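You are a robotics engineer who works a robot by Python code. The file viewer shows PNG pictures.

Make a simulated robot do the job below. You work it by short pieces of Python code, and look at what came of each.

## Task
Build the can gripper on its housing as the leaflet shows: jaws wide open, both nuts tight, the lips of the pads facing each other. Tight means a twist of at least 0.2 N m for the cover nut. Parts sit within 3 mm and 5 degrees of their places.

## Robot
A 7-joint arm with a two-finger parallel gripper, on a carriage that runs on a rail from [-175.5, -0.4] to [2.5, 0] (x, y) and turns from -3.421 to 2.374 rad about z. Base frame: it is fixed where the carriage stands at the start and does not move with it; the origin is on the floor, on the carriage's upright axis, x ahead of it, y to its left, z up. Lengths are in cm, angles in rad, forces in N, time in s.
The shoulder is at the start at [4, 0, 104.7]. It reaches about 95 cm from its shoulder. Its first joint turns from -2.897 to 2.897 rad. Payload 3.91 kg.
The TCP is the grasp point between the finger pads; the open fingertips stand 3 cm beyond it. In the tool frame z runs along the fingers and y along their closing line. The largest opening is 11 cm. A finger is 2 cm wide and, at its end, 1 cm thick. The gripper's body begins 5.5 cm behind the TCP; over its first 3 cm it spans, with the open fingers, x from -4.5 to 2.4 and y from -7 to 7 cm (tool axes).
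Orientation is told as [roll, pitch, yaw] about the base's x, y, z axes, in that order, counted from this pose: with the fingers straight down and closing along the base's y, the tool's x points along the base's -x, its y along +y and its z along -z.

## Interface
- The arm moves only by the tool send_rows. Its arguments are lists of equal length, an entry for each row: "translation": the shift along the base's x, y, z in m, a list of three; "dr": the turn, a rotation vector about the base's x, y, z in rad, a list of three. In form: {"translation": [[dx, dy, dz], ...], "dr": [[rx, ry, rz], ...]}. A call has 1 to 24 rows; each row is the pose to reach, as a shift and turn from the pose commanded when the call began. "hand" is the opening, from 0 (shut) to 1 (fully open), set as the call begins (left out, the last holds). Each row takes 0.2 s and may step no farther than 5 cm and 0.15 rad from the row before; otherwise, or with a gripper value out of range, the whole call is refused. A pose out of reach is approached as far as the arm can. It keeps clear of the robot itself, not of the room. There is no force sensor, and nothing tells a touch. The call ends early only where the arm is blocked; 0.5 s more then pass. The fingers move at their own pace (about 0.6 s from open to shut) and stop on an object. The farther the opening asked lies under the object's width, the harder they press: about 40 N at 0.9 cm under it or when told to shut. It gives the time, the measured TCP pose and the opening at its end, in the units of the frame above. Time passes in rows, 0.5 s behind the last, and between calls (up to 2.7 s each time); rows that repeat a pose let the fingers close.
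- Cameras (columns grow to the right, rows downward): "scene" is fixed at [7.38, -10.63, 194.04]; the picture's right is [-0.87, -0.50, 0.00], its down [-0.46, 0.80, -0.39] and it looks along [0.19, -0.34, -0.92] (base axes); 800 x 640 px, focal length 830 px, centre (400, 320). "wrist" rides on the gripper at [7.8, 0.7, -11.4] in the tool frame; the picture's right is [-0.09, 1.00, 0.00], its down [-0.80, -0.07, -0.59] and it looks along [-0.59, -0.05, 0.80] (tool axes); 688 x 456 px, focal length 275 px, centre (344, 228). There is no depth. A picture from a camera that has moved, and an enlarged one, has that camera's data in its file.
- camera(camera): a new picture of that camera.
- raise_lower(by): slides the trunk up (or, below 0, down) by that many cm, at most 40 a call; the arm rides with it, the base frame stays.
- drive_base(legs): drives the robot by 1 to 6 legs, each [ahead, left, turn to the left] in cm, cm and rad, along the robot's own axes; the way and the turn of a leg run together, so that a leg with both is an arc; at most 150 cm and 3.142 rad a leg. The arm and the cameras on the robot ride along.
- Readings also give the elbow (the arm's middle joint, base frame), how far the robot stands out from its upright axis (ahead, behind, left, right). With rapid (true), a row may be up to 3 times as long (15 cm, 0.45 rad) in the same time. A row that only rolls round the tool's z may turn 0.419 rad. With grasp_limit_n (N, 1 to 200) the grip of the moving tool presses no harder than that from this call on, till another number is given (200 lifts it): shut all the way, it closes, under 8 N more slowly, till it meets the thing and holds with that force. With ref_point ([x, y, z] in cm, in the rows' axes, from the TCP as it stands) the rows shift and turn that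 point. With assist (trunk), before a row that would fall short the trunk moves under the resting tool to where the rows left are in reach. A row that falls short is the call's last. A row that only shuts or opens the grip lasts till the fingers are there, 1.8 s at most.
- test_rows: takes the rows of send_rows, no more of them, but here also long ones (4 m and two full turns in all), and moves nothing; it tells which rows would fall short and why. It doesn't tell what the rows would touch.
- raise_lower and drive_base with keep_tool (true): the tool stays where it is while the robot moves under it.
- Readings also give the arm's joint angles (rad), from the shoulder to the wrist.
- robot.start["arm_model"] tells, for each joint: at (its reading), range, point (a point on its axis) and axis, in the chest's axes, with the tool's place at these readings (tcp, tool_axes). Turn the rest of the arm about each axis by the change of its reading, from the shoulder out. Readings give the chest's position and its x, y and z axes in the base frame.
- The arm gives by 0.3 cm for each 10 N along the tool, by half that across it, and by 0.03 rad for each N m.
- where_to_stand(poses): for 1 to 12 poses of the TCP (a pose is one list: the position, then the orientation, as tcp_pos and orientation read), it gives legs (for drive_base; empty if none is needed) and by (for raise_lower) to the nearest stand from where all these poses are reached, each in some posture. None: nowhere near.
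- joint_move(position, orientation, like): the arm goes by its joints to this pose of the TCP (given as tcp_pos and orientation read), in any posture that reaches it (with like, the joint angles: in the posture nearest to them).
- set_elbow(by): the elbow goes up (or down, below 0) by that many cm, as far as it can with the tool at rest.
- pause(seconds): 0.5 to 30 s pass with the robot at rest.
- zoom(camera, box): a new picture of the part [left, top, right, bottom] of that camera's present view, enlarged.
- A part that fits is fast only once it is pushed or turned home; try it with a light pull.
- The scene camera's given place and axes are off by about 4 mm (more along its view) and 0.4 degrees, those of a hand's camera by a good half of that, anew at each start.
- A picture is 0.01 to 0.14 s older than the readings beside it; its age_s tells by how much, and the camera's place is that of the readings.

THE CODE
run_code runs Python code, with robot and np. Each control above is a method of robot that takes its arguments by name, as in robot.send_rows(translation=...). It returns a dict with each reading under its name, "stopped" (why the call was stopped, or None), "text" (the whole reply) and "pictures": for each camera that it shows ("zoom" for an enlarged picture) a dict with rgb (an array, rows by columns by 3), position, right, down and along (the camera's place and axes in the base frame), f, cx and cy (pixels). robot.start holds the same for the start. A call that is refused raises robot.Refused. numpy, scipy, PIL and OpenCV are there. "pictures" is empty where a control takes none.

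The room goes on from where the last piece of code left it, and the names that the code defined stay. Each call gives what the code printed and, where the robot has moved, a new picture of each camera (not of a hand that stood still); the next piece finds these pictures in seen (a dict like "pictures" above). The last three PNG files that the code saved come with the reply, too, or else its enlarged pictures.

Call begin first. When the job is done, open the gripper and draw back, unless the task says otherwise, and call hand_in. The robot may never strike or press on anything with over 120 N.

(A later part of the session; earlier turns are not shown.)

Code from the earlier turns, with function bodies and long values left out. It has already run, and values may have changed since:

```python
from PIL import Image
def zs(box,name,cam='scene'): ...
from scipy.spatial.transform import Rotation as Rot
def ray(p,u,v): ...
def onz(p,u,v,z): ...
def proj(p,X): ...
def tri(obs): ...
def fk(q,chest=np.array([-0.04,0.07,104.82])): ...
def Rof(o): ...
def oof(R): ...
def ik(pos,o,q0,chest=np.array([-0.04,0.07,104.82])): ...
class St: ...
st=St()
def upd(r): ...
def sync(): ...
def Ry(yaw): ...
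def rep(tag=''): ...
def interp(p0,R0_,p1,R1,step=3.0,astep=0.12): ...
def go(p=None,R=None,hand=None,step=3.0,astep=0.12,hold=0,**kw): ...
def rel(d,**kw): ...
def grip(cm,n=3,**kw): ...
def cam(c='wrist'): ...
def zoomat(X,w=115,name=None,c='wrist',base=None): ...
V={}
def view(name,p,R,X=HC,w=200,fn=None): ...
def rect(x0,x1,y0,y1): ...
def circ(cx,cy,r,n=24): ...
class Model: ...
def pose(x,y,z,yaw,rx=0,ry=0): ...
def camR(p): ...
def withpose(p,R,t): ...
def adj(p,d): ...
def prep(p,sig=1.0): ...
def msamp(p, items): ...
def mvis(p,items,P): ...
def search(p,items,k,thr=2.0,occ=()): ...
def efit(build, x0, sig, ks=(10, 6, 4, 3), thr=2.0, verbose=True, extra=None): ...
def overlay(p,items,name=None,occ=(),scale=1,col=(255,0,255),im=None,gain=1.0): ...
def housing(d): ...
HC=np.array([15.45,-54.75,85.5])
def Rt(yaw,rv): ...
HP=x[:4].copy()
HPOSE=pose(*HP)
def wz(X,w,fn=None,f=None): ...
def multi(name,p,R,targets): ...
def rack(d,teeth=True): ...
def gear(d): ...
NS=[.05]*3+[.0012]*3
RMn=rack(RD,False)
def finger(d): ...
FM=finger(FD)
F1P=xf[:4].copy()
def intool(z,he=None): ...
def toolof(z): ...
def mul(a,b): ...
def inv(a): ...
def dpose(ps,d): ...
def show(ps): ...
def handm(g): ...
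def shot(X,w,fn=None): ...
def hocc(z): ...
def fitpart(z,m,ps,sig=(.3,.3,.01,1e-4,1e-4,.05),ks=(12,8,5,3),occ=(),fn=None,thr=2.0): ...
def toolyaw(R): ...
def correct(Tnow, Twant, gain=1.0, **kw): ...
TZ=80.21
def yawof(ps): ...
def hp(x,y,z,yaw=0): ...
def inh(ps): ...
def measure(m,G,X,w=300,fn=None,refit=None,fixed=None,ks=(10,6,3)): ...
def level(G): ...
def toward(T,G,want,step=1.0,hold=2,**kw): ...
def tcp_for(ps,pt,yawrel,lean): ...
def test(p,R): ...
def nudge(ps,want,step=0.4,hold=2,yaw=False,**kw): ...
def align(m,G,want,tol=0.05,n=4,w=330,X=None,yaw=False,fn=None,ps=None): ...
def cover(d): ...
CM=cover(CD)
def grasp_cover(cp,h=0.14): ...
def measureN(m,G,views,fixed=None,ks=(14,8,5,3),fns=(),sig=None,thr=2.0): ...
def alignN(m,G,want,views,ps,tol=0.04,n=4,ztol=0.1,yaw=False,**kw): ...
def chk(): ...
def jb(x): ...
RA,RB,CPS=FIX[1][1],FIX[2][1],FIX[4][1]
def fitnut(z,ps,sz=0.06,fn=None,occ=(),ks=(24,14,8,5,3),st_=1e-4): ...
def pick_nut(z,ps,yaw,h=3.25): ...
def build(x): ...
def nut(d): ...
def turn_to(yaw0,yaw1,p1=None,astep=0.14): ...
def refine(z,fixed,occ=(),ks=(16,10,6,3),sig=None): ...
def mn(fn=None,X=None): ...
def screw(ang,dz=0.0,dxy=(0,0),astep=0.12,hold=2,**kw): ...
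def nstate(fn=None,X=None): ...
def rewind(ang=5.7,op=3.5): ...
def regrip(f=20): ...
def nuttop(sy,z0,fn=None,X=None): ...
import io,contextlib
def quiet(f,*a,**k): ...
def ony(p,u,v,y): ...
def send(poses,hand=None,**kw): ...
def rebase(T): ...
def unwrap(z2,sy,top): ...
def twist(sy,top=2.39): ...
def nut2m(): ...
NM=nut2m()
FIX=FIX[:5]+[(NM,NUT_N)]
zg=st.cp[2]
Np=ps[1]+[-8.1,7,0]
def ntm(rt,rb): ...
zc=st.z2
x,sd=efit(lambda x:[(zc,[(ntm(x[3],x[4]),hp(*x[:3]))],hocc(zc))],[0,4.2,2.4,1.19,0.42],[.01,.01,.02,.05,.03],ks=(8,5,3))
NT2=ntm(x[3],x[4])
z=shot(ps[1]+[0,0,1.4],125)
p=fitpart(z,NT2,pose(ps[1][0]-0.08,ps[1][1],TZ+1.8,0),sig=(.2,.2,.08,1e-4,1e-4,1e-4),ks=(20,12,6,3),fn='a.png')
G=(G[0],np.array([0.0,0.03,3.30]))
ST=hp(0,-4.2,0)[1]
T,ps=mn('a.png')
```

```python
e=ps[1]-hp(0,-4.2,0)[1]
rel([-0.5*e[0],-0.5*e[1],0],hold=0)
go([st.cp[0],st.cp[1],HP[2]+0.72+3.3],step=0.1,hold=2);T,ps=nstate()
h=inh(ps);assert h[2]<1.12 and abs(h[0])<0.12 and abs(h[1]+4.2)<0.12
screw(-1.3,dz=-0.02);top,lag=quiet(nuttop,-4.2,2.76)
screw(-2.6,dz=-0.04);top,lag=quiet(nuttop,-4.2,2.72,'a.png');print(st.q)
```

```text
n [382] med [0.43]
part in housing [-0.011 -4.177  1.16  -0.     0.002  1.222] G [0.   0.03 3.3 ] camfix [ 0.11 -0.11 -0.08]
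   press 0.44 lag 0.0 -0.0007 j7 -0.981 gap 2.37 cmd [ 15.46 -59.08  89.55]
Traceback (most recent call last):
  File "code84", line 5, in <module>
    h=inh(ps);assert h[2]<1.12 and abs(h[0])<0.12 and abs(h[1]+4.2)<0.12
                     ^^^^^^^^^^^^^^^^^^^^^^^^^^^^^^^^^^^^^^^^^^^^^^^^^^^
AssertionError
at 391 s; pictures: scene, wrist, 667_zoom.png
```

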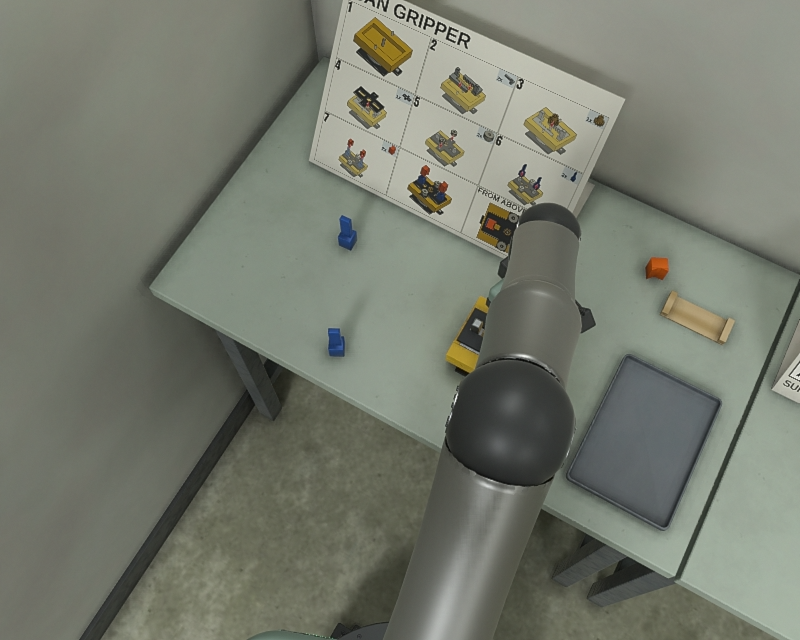

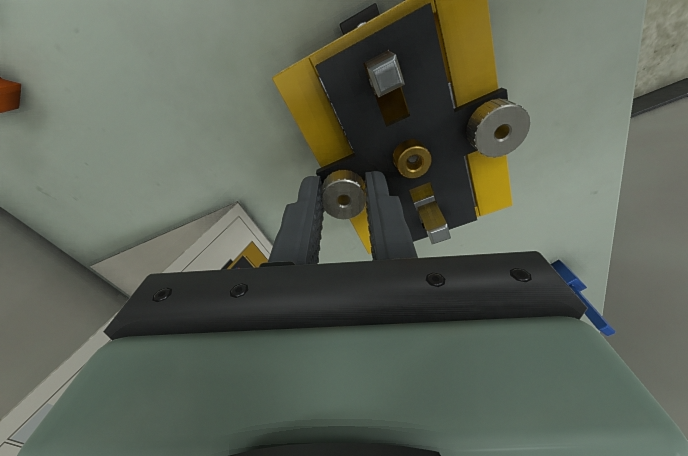

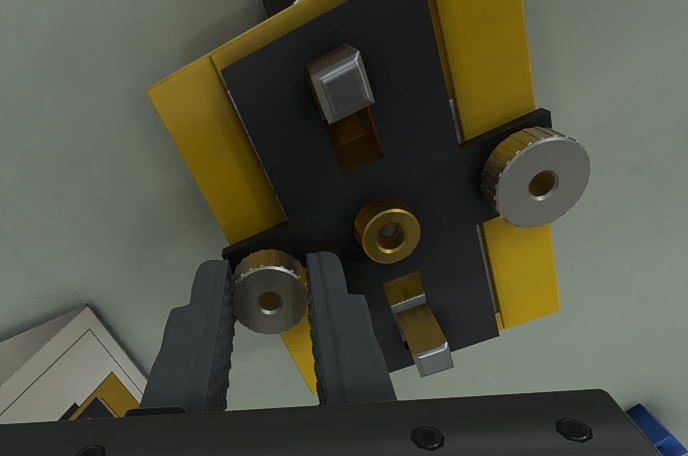

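```python
NT=NT2
rel([0,0,0.15],hold=1);top,lag=quiet(nuttop,-4.2,2.95)
screw(-1.3,dz=-0.02);top,lag=quiet(nuttop,-4.2,top-0.03,'a.png')
```

```text
>> nut top [ 0.005 -4.186  2.841] tip z 1.46 press 0.29 lag -0.0008 0.0 gap 2.37 in hand [-0.02  0.02  1.62]
>> nut top [ 0.003 -4.199  2.777] tip z 1.43 press 0.28 lag 0.0024 0.003 gap 2.37 in hand [-0.04  0.03  1.65]
at 394 s; pictures: scene, wrist, a.png
```

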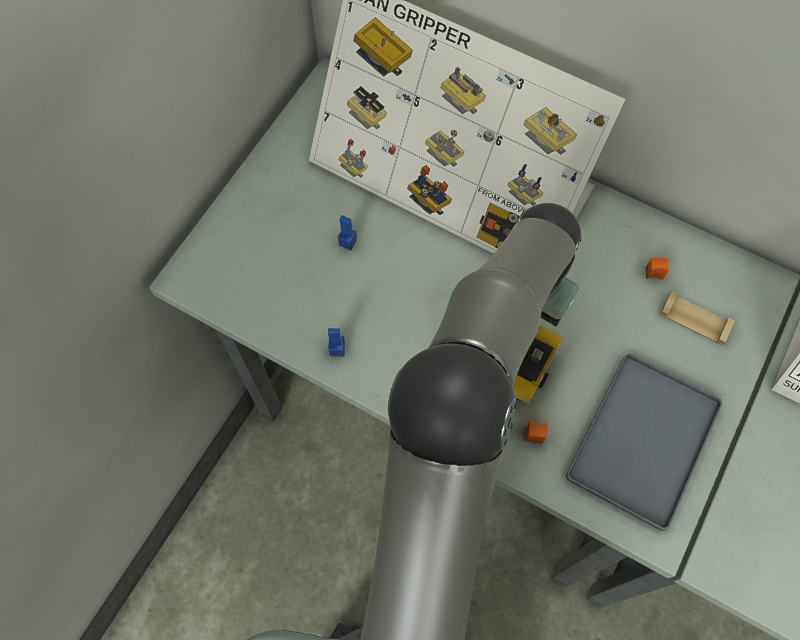

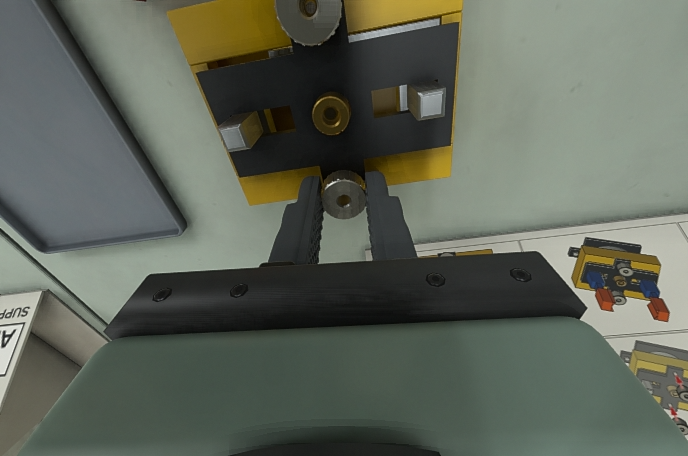

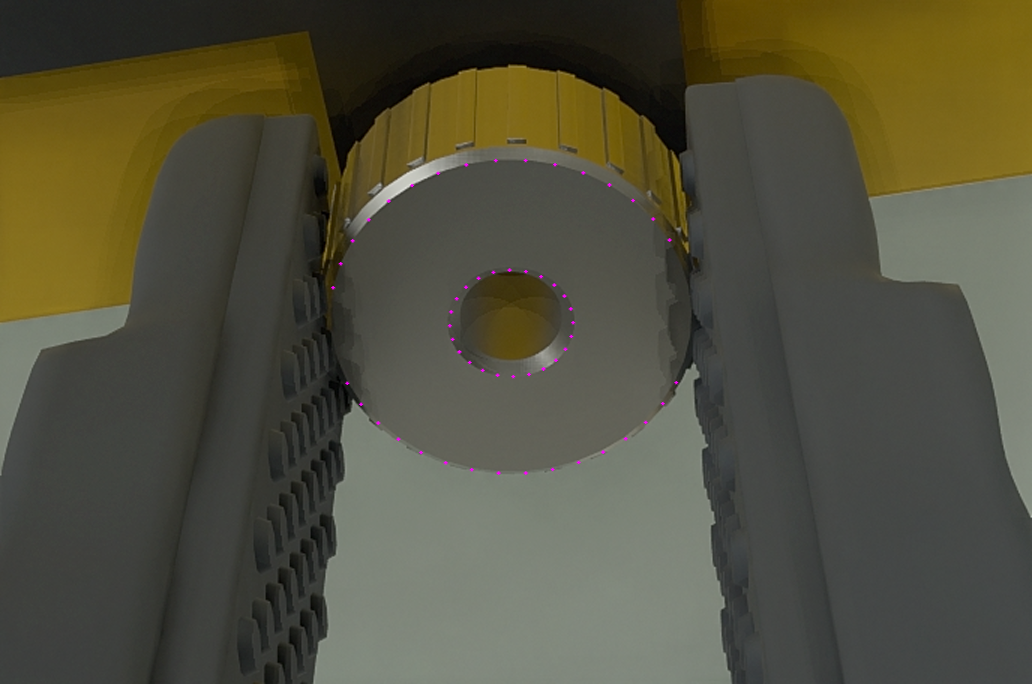

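```python
G=(G[0],np.array([-0.03,0.025,3.43]))
screw(-2.6,dz=-0.04);top,lag=quiet(nuttop,-4.2,2.74);print(st.q)
rel([0,0,0.55],step=0.15,hold=2);top2,lag=quiet(nuttop,-4.2,top)
assert abs(top2-top)<0.06
rel([0,0,-0.28],hold=1)
for i in range(3):
    rewind(5.5);regrip(20);screw(-5.5,dz=-0.088,astep=0.145)
    if st.r['stopped']: break
    top,lag=quiet(nuttop,-4.2,top-0.088,'a.png')
```

```text
>> nut top [-0.005 -4.201  2.762] tip z 1.39 press 0.28 lag 0.0033 0.0048 gap 2.37 in hand [-0.03  0.03  1.63]
[-0.426  0.874 -0.857  1.616  0.759  1.007  2.346]
>> nut top [-0.003 -4.201  2.76 ] tip z 1.39 press -0.27 lag 0.0027 0.0048 gap 2.37 in hand [-0.03  0.03  1.63]
>> nut top [ 0.001 -4.2    2.681] tip z 1.34 press 0.05 lag -0.0012 -0.0002 gap 2.42 in hand [-0.05  0.03  1.66]
>> nut top [-0.001 -4.201  2.579] tip z 1.23 press 0.03 lag 0.0005 -0.0002 gap 2.38 in hand [-0.02  0.03  1.65]
>> nut top [-0.003 -4.201  2.503] tip z 1.21 press 0.1 lag -0.0016 -0.0012 gap 2.4 in hand [-0.03  0.03  1.71]
at 460 s; pictures: scene, wrist, a.png
```

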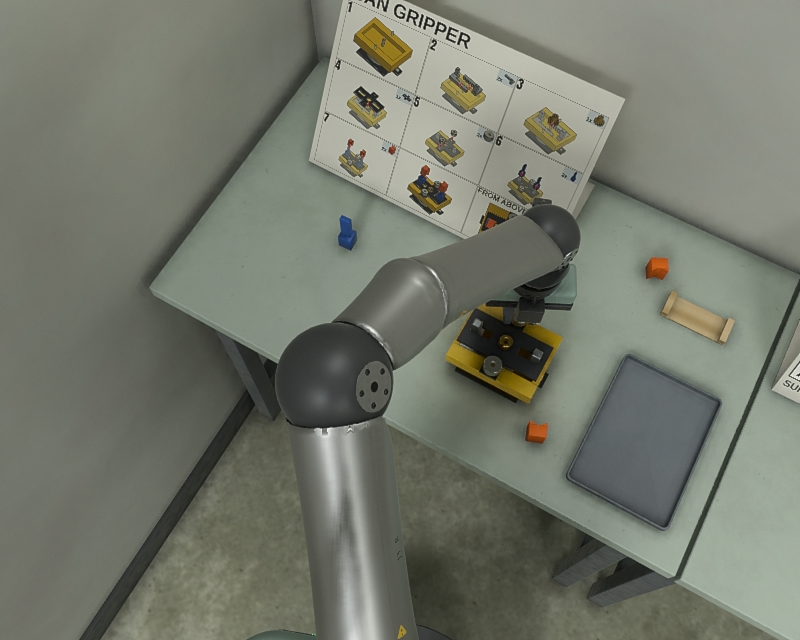

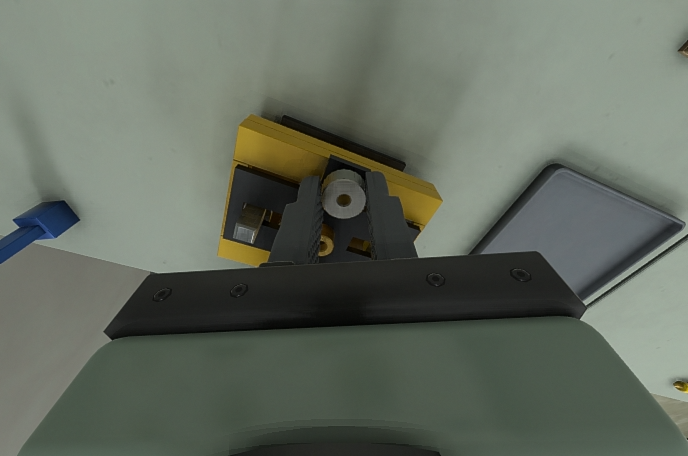

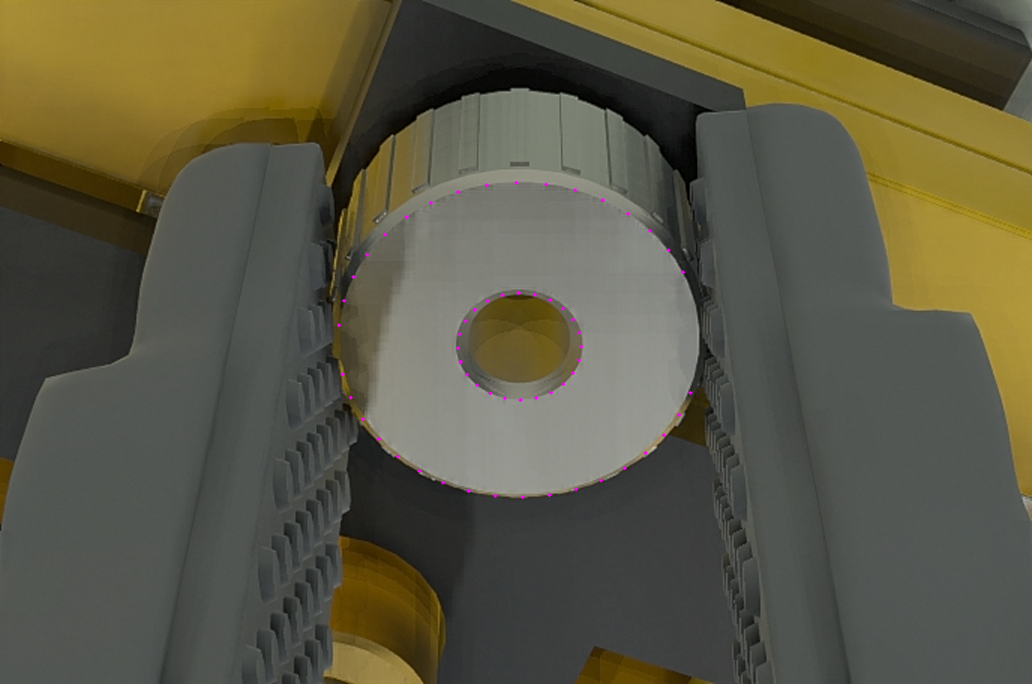

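```python
rewind(5.5);rel([0,0,-0.18],hold=1);grip(0,5,grasp_limit_n=200)
def rlag(): return (toolyaw(st.R)-toolyaw(st.cR)+np.pi)%(2*np.pi)-np.pi
U=twist(-4.2,2.5);tot=0
while tot<5.3:
    a=0.44 if tot<2 else 0.22
    screw(-a,dz=-a*0.016,hold=0);tot+=a;l=rlag();print(round(tot,2),round(l,4),st.gap,end=' | ')
    if l>0.0075 or st.r['stopped']: break
print();U=twist(-4.2,2.42);Image.fromarray(st.z2['rgb']).save('a.png')
```

```text
cmd yaw 1.25 lag 0.0008 read lag 0.002 nut phase 0.106 top 2.475 gap 2.35
0.44 0.002 2.35 | 0.88 0.001 2.35 | 1.32 0.002 2.35 | 1.76 0.0 2.35 | 2.2 0.003 2.37 | 2.42 -0.003 2.37 | 2.64 -0.005 2.37 | 2.86 0.0 2.37 | 3.08 -0.001 2.37 | 3.3 0.001 2.37 | 3.52 -0.004 2.37 | 3.74 -0.006 2.37 | 3.96 -0.002 2.37 | 4.18 -0.003 2.37 | 4.4 -0.0002 2.37 | 4.62 -0.0012 2.37 | 4.84 0.0038 2.37 | 5.06 0.0008 2.37 | 5.28 0.0038 2.36 | 5.5 0.0038 2.36 | 
cmd yaw 2.033 lag 0.0052 read lag 0.0038 nut phase -0.1093 top 2.431 gap 2.36
at 488 s; pictures: scene, wrist, a.png
```

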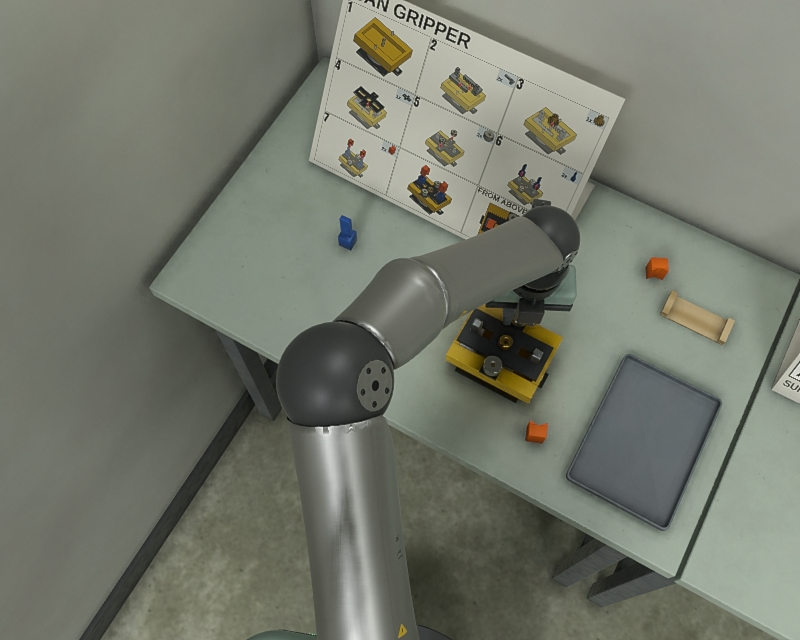

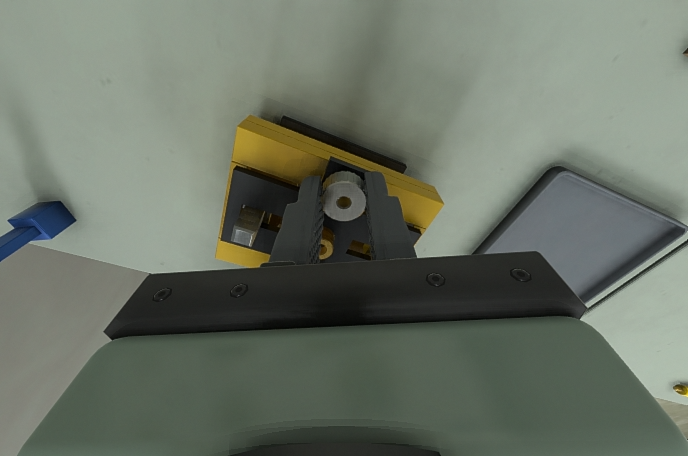

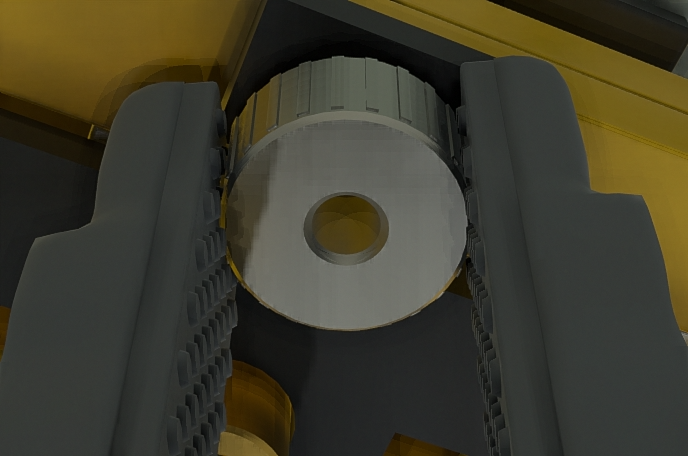

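```python
grip(3.5,3);U=twist(-4.2,2.42)
screw(3.6,astep=0.145,hold=1);U=twist(-4.2,2.42)
grip(0,5,grasp_limit_n=200);U=twist(-4.2,2.41);base=rlag()
for i in range(9):
    screw(-0.19,dz=-0.003,hold=0);U=twist(-4.2,2.40)
    if rlag()-base>0.0115 and i>=1: break
grip(3.5,3);U=twist(-4.2,2.40);Image.fromarray(st.z2['rgb']).save('a.png')
```

```text
cmd yaw 2.033 lag 0.0031 read lag -0.0002 nut phase 0.1246 top 2.427 gap 3.52
cmd yaw -0.65 lag -0.0033 read lag -0.002 nut phase -0.0794 top 2.416 gap 3.52
cmd yaw -0.65 lag -0.0015 read lag -0.002 nut phase -0.0772 top 2.414 gap 2.35
cmd yaw -0.84 lag 0.0107 read lag 0.01 nut phase 0.0097 top 2.423 gap 2.35
cmd yaw -1.03 lag 0.0087 read lag 0.009 nut phase 0.0852 top 2.42 gap 2.35
cmd yaw -1.22 lag 0.0114 read lag 0.01 nut phase -0.1012 top 2.418 gap 2.35
cmd yaw -1.22 lag -0.0001 read lag -0.0 nut phase -0.1078 top 2.407 gap 3.54
at 499 s; pictures: scene, wrist, a.png
```

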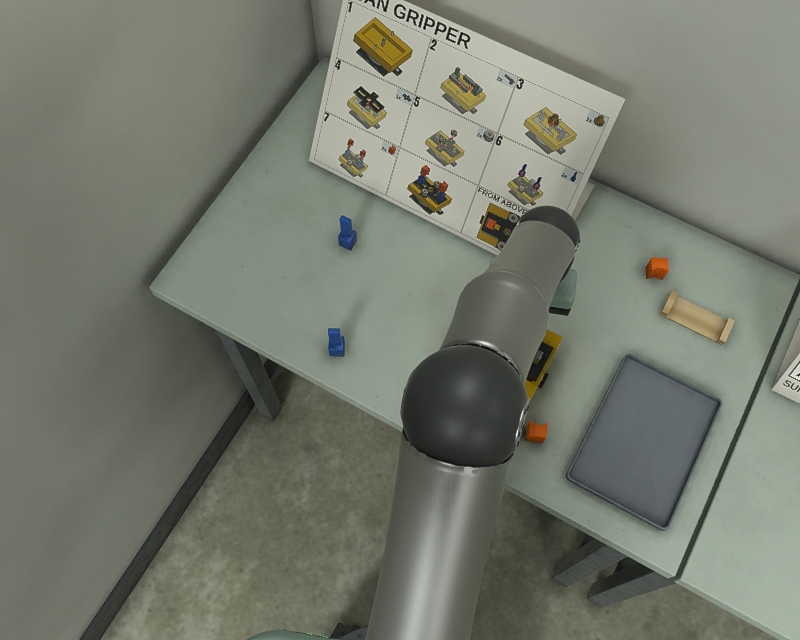

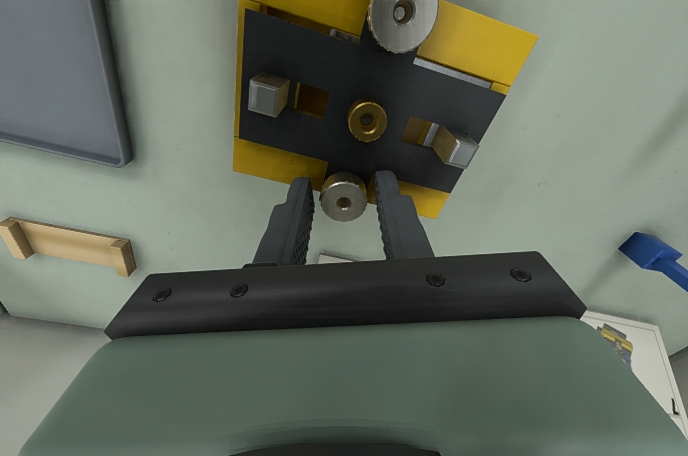

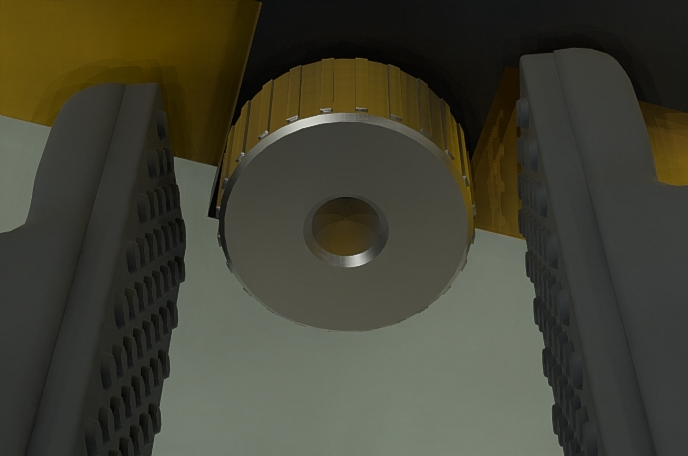

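```python
rel([0,0,5],step=1.0);go(HC+[0,-1,10],-np.pi/2,hand=1.0,hold=2)
NUT_F=hp(0,-4.2,0.6);FIX=FIX[:6]+[(NM,NUT_F)]
def recheck(fn='a.png',w=290):
    global FIX,RA,RB,CPS
    z=shot(HC,w);z,dx=refine(z,FIX)
    def jb(x):
        return [(adj(z,x[:6]),[FIX[0],(RMn,dpose(RA,np.r_[x[12:14],0,0,0,0])),(RMn,dpose(RB,np.r_[x[14:16],0,0,0,0])),FIX[3],(CM,dpose(CPS,x[6:12]))]+FIX[5:],hocc(z))]
    x,sd=efit(jb,np.zeros(16),np.r_[NS,.05,.05,.03,.003,.003,.01,.05,.03,.05,.03],ks=(6,4,3),thr=1.0)
    B=jb(x)[0];FIX=B[1];RA,RB,CPS=FIX[1][1],FIX[2][1],FIX[4][1];print('A',inh(RA),'B',inh(RB),'cover',inh(CPS));overlay(B[0],FIX,fn,scale=1.5,gain=1.3)
    return B[0]
z=recheck();rebase(toolof(z))
yaw=F1P[3]-np.pi/2
go([F1P[0],F1P[1],96],yaw,hand=3.0/11);go([F1P[0],F1P[1],92],step=1.5,hold=2);rep()
fp=pose(F1P[0],F1P[1],TZ,F1P[3])
z=shot(fp[1]+[0,0,4.2],170);fp=fitpart(z,FM,fp,sig=(.3,.3,.06,1e-4,1e-4,.03),ks=(20,12,6,3),fn='b.png');print(show(fp))
```

```text
n [494] med [0.38]
n [496] med [0.29]
A [-4.63  -0.052 -1.19   0.     0.     0.   ] B [ 4.615 -0.017 -1.19   0.     0.     3.142] cover [ 0.067 -0.08   0.015  0.001  0.    -0.003]
 tcp [ 36.86 -44.28  91.7 ] o [ 0.003  0.005 -2.66 ] gap 3.06 | cmd [ 37.   -44.29  92.  ] [-0.     0.    -2.665] t 505.2
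n [109] med [0.65]
[ 36.976 -44.324  80.273   0.     -0.     -1.096]
at 505 s; pictures: scene, wrist, a.png, b.png
```

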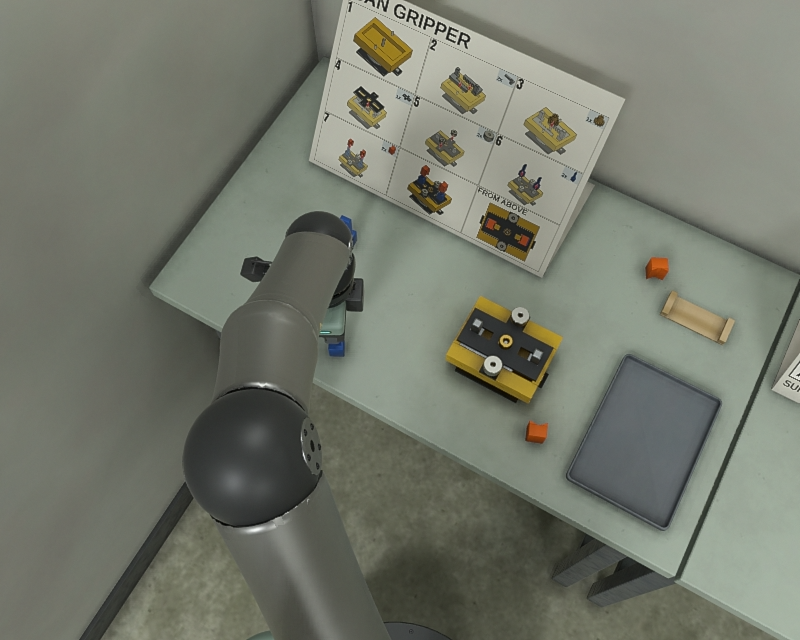

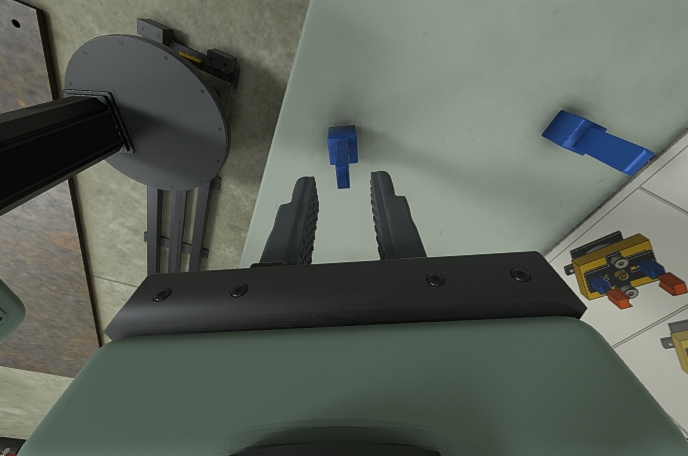

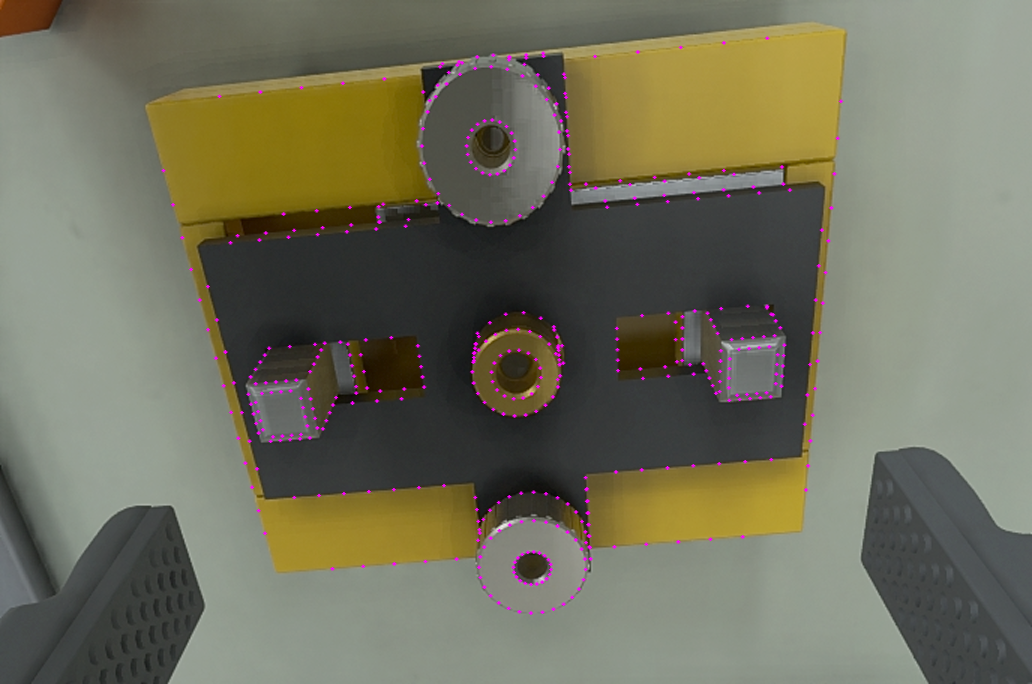

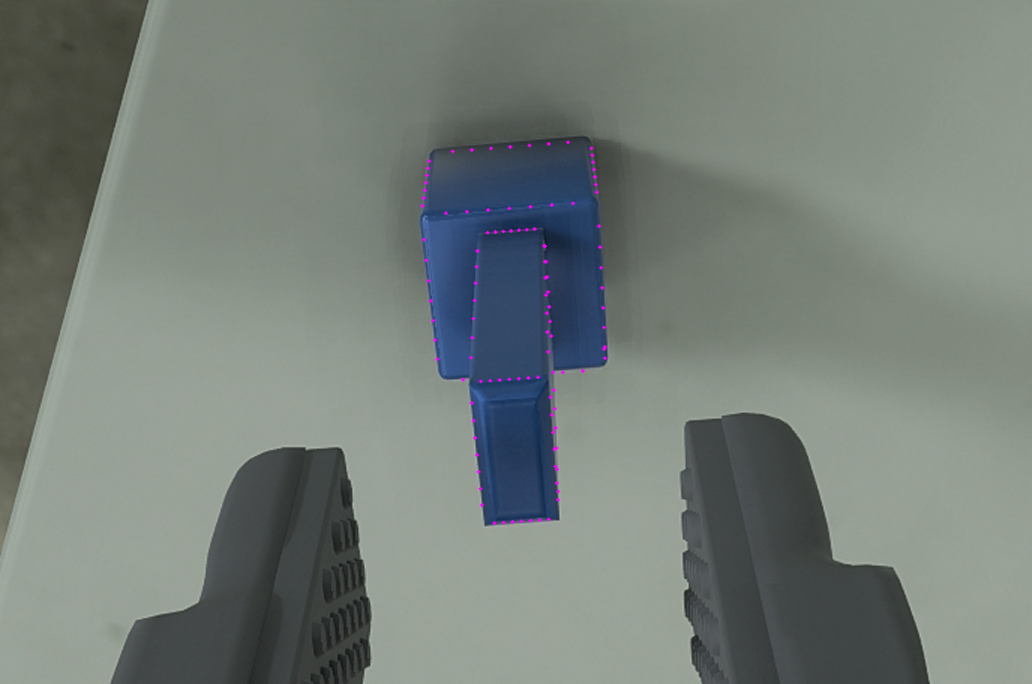

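```python
T=toolof(z);rebase(T);FV=[z]
FH=5.75
for h in(8.2,6.6,FH):
    go(fp[1]+[0,0,h],yawof(fp)-np.pi/2,step=0.8,hold=2) if h==8.2 else go(st.cp+(fp[1]+[0,0,h]-T[1]),step=0.6,hold=2)
    z=shot(fp[1]+[0,0,4],200);fp=fitpart(z,FM,pose(*fp[1][:2],TZ,yawof(fp)),sig=(.3,.3,.06,1e-4,1e-4,.02),ks=(16,10,6,3));T=toolof(z);print(show(fp),(T[1]-fp[1]).round(2),st.p);FV.append(z)
def finger(d):
    b,bh,tx,ty,th,ct=d;m=Model()
    m.box(rect(-b/2,b/2,-b/2,b/2),0,bh,7)
    m.box(rect(-tx/2,tx/2,-ty/2,ty/2),bh,th-ct,7);r=rect(-tx/2+.14,tx/2-.14,-ty/2+.14,ty/2-.14);m.solid(r,bh,th);m.loop(r,th,4)
    return m
allv=FV+[V['fC'],V['fD']]
def build(x):
    it=[(finger(x[4:10]),pose(*x[:4]))];out=[]
    for i,v in enumerate(allv):
        zz=adj(v,np.r_[x[10+3*i:13+3*i],0,0,0]);out.append((zz,it,hocc(zz) if 'gap' in v else ()))
    return out
x,sd=efit(build,np.r_[fp[1][:2],TZ,yawof(fp),2.19,2.6,0.8,1.6,7.3,0.25,np.zeros(18)],np.r_[.2,.2,.01,.01,.05,.1,.02,.03,.15,.1,[.09]*18],ks=(12,8,5,3))
print(x[:10].round(3),sd[:10].round(3),x[10:].round(2));FD=x[4:10].copy();FM=finger(FD)
B=build(x);overlay(*B[3][:2],'a.png',occ=B[3][2],scale=1.5,gain=1.3);fp=pose(*x[:4]);print(mul(inv(toolof(B[3][0])),fp)[1].round(3))
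```

```text
n [109] med [0.64]
[ 37.04  -44.325  80.272   0.     -0.     -1.097] [0.01 0.02 8.21] [ 36.87 -44.25  88.43]
n [110] med [0.51]
[ 36.869 -44.252  80.275   0.     -0.     -1.095] [-0.   -0.01  6.6 ] [ 36.79 -44.19  86.86]
n [110] med [0.51]
[ 37.027 -44.056  80.299   0.     -0.     -1.092] [-0.09 -0.07  5.76] [ 36.72 -44.31  86.01]
n [125, 125, 127, 124, 60, 129] med [0.37, 0.36, 0.41, 0.39, 0.5, 0.6]
[ 37.01  -44.205  80.21   -1.092   2.145   2.706   0.794   1.591   7.387   0.159] [0.038 0.036 0.01  0.003 0.009 0.024 0.005 0.007 0.024 0.013] [-0.1  -0.05  0.04 -0.12  0.02  0.01  0.01 -0.08 -0.08  0.13  0.09  0.06  0.1   0.05  0.06 -0.04  0.1  -0.03]
[ 0.115 -0.032  5.845]
at 509 s; pictures: scene, wrist, a.png
```

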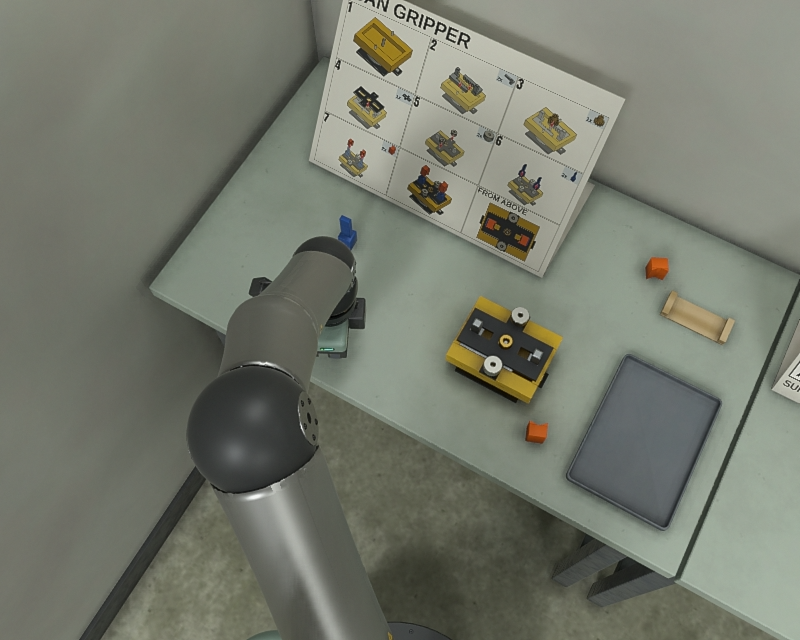

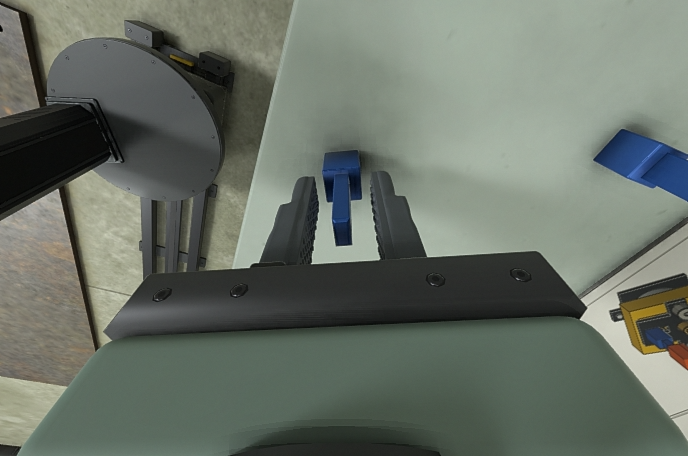

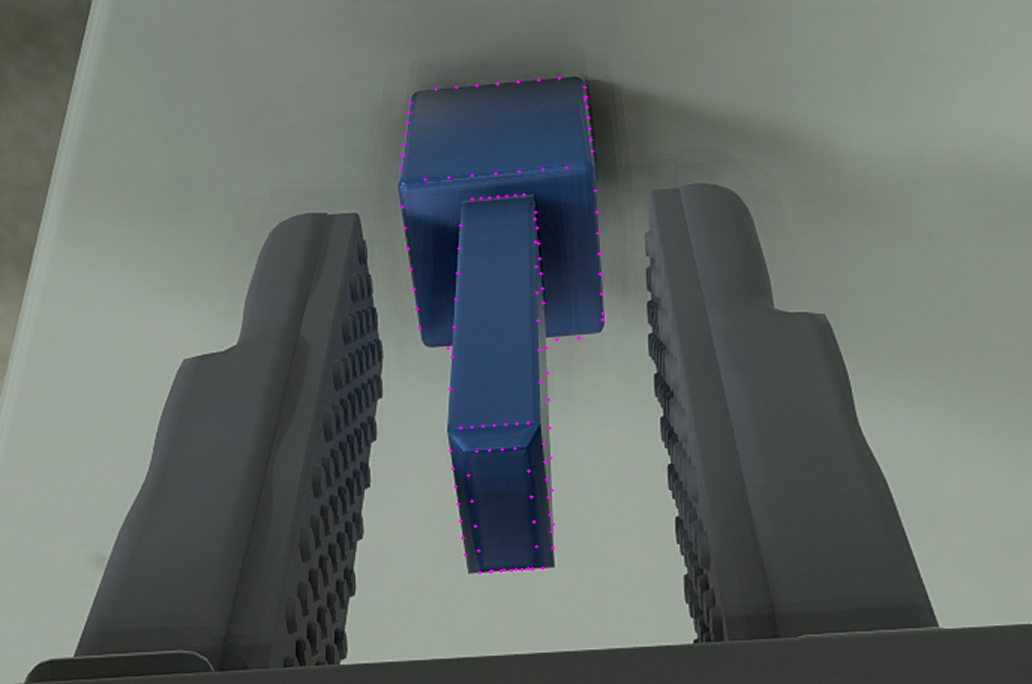

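```python
G0=mul(inv(toolof(B[3][0])),fp)
grip(1.4,2);grip(0,5,grasp_limit_n=200);rep()
z=shot(fp[1]+[0,0,4],200);T=toolof(z);G0=(level(G0)[0],G0[1]*[1,0,1])
ps=fitpart(z,FM,mul(T,G0),sig=(.05,.05,.02,.004,.004,.01),ks=(8,5,3),fn='b.png');G=mul(inv(T),ps);print(G[1].round(3),show(ps));G=level(G)
rel([0,0,1.0],step=0.5);go([st.cp[0],st.cp[1],97],step=2)
def post(R_,h): return (HPOSE[0],np.array([R_[1][0],R_[1][1],HP[2]+h]))
want=post(RA,3.6);Tw=mul(want,inv(G));go([Tw[1][0],Tw[1][1],97],Tw[0]);go(Tw[1],Tw[0],step=0.8,hold=2);rep()
T,ps,_=measure(FM,G,HC+[-1.5,0,1],320,'a.png',ks=(16,10,6,3));print(inh(RA))
```

```text
tcp [ 36.73 -44.33  86.  ] o [-0.007  0.003 -2.669] gap 0.69 | cmd [ 36.97 -44.34  86.01] [ 0.     0.    -2.667] t 510.9
n [54] med [0.23]
[0.115 0.056 5.844] [ 37.05  -44.342  80.107   0.003   0.007  -1.096]
 tcp [ 10.61 -54.87  94.93] o [ 0.     0.001 -1.574] gap 0.69 | cmd [ 10.8  -54.99  94.97] [ 0.     0.    -1.575] t 516.8
n [450] med [0.36]
part in housing [-4.72   0.012  3.759  0.001  0.001 -0.001] G [0.115 0.056 5.844] camfix [-0.   -0.06 -0.08]
[-4.63  -0.052 -1.19   0.     0.     0.   ]
at 517 s; pictures: scene, wrist, b.png, a.png
```

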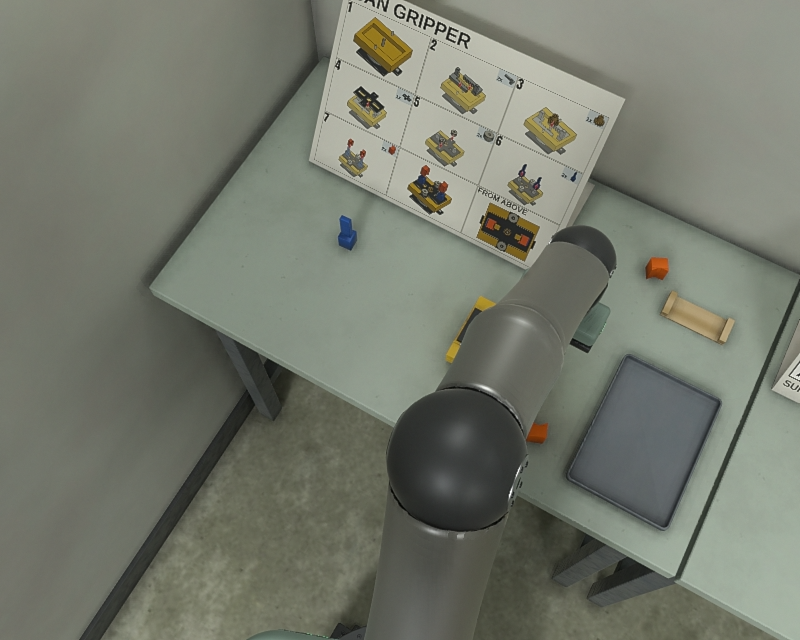

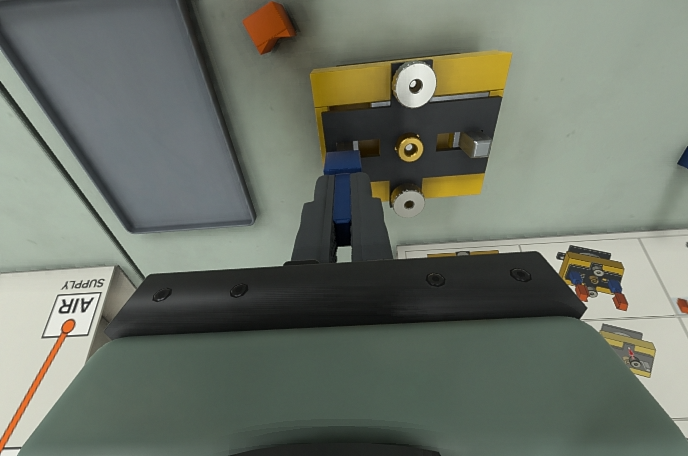

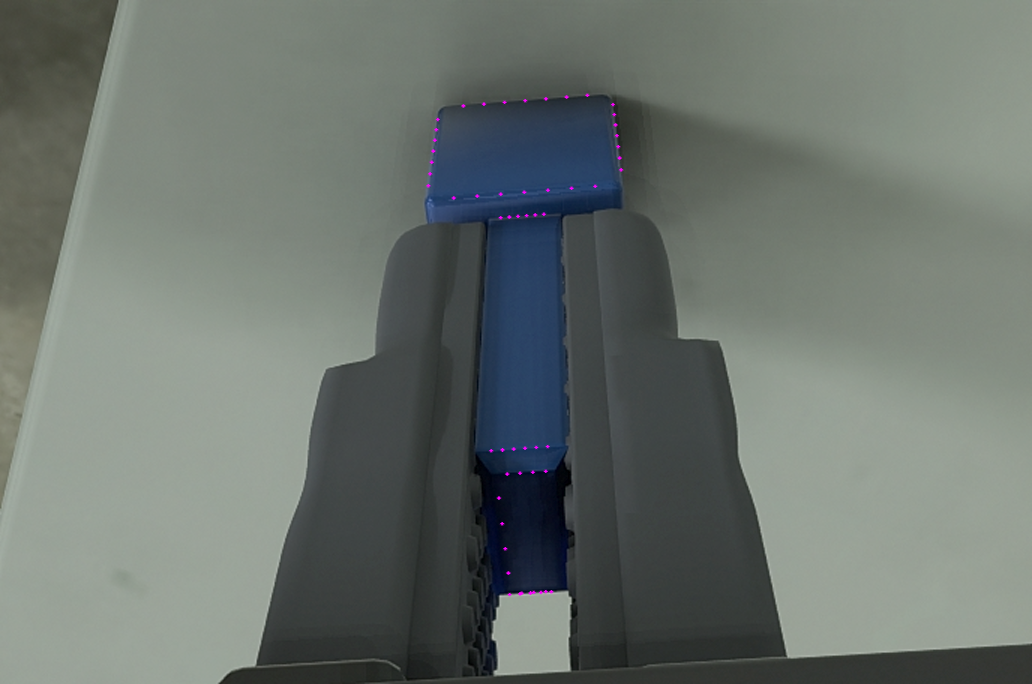

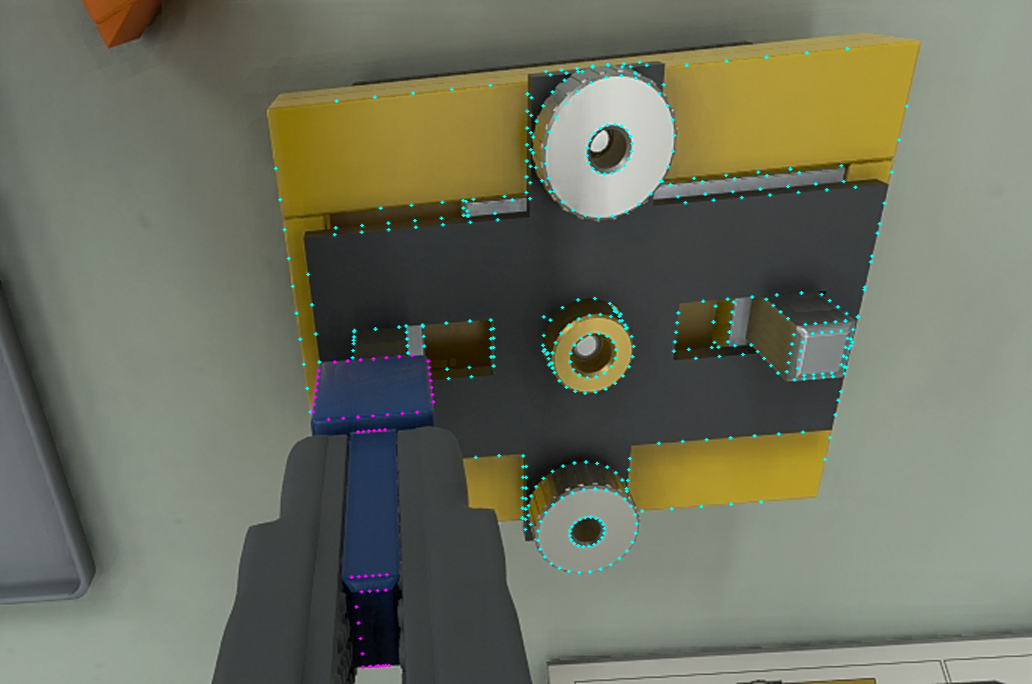

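```python
def inhand(m,G,X,w,sig=(.05,.05,.02,.004,.004,.01),fn=None,ks=(8,5,3)):
    z=shot(X,w);T=toolof(z);p=fitpart(z,m,mul(T,G),sig=sig,ks=ks,fn=fn);g=mul(inv(T),p);print('in hand',g[1].round(3),Rot.from_matrix(g[0]@G[0].T).as_rotvec().round(3));return g
g=inhand(FM,G,ps[1]+[0,0,4],190);G=level(g)
XA=HC+[-1.5,0,1]
def mf(m,X,fn=None,w=330):
    T,ps,_=measure(m,G,X,w,fn,ks=(16,10,6,3));return T,ps
ps=mul(T,G);nudge(ps,post(RA,3.0));T,ps=mf(FM,XA)
e=ps[1]-post(RA,0)[1];print(e.round(2))
if np.abs(e[:2]).max()>0.09:
    rel([-0.6*e[0],-0.6*e[1],0],hold=2);T,ps=mf(FM,XA);e=ps[1]-post(RA,0)[1];print(e.round(2))
rel([-0.5*e[0],-0.5*e[1],2.2-e[2]],step=0.1,hold=2);T,ps=mf(FM,XA,'a.png');rep();g=inhand(FM,G,ps[1]+[0,0,4],190,sig=(.1,.1,.1,.02,.02,.01))
```

```text
n [56] med [0.37]
in hand [0.124 0.047 5.839] [-0.002  0.001  0.003]
n [447] med [0.35]
part in housing [-4.601 -0.079  2.952  0.001  0.001 -0.002] G [0.124 0.047 5.839] camfix [-0.06  0.04 -0.14]
[ 0.03 -0.03  2.95]
n [428] med [0.33]
part in housing [-4.643 -0.025  2.322  0.004 -0.003 -0.   ] G [0.124 0.047 5.839] camfix [ 0.12 -0.11  0.  ]
 tcp [ 10.61 -55.02  93.62] o [ 0.     0.006 -1.57 ] gap 0.69 | cmd [ 10.88 -55.05  93.46] [ 0.     0.    -1.575] t 519.8
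n [57] med [0.38]
in hand [0.136 0.048 5.814] [-0.002  0.001  0.003]
at 520 s; pictures: scene, wrist, a.png
```

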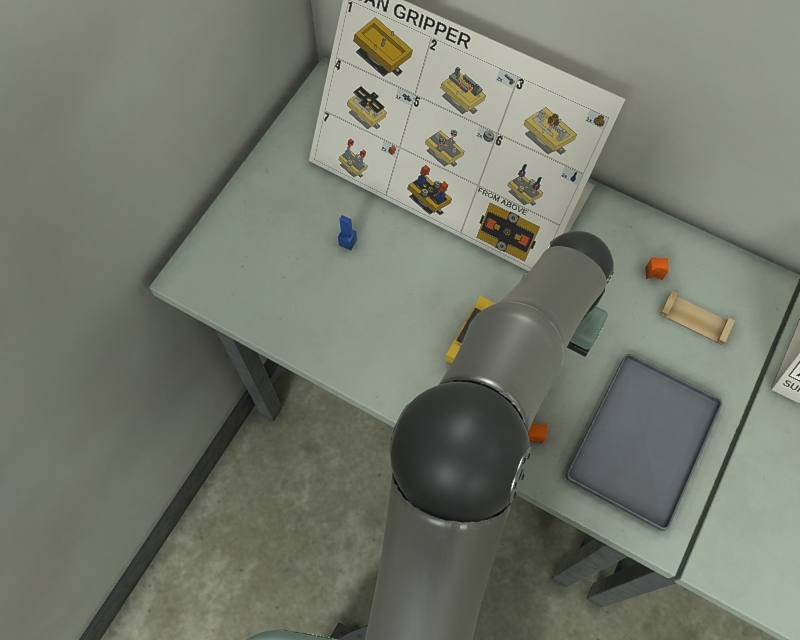

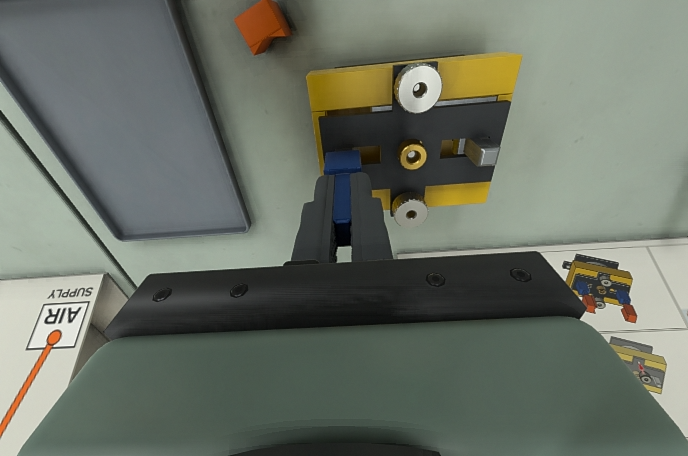

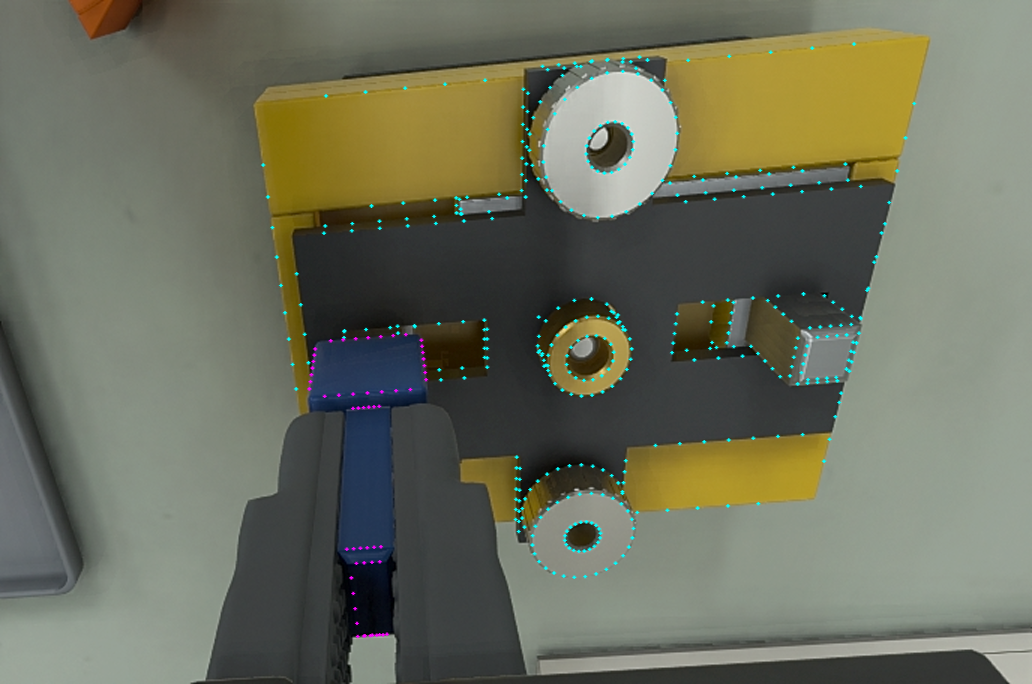

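```python
def push(m,X,dz,fn=None):
    rel([0,0,-dz],step=0.1,hold=2)
    s=io.StringIO()
    with contextlib.redirect_stdout(s): T,ps=mf(m,X,fn)
    pr=T[1][2]-st.cp[2];print('part',inh(ps),'press',round(pr-st.z0,2),'read',round(st.p[2]-st.cp[2],2));return T,ps,pr-st.z0
st.z0=T[1][2]-st.cp[2]-0.1
for i in range(5):
    T,ps,pr=push(FM,XA,0.45,'a.png')
    if pr>0.45: break
```

```text
part [-4.641 -0.014  1.793  0.003  0.001 -0.001] press 0.02 read 0.24
part [-4.634 -0.009  1.37   0.002  0.001 -0.   ] press 0.05 read 0.18
part [-4.61  -0.012  0.924  0.006 -0.    -0.001] press 0.05 read 0.11
part [-4.61   0.001  0.904  0.001 -0.001 -0.001] press 0.48 read 0.54
at 526 s; pictures: scene, wrist, a.png
```

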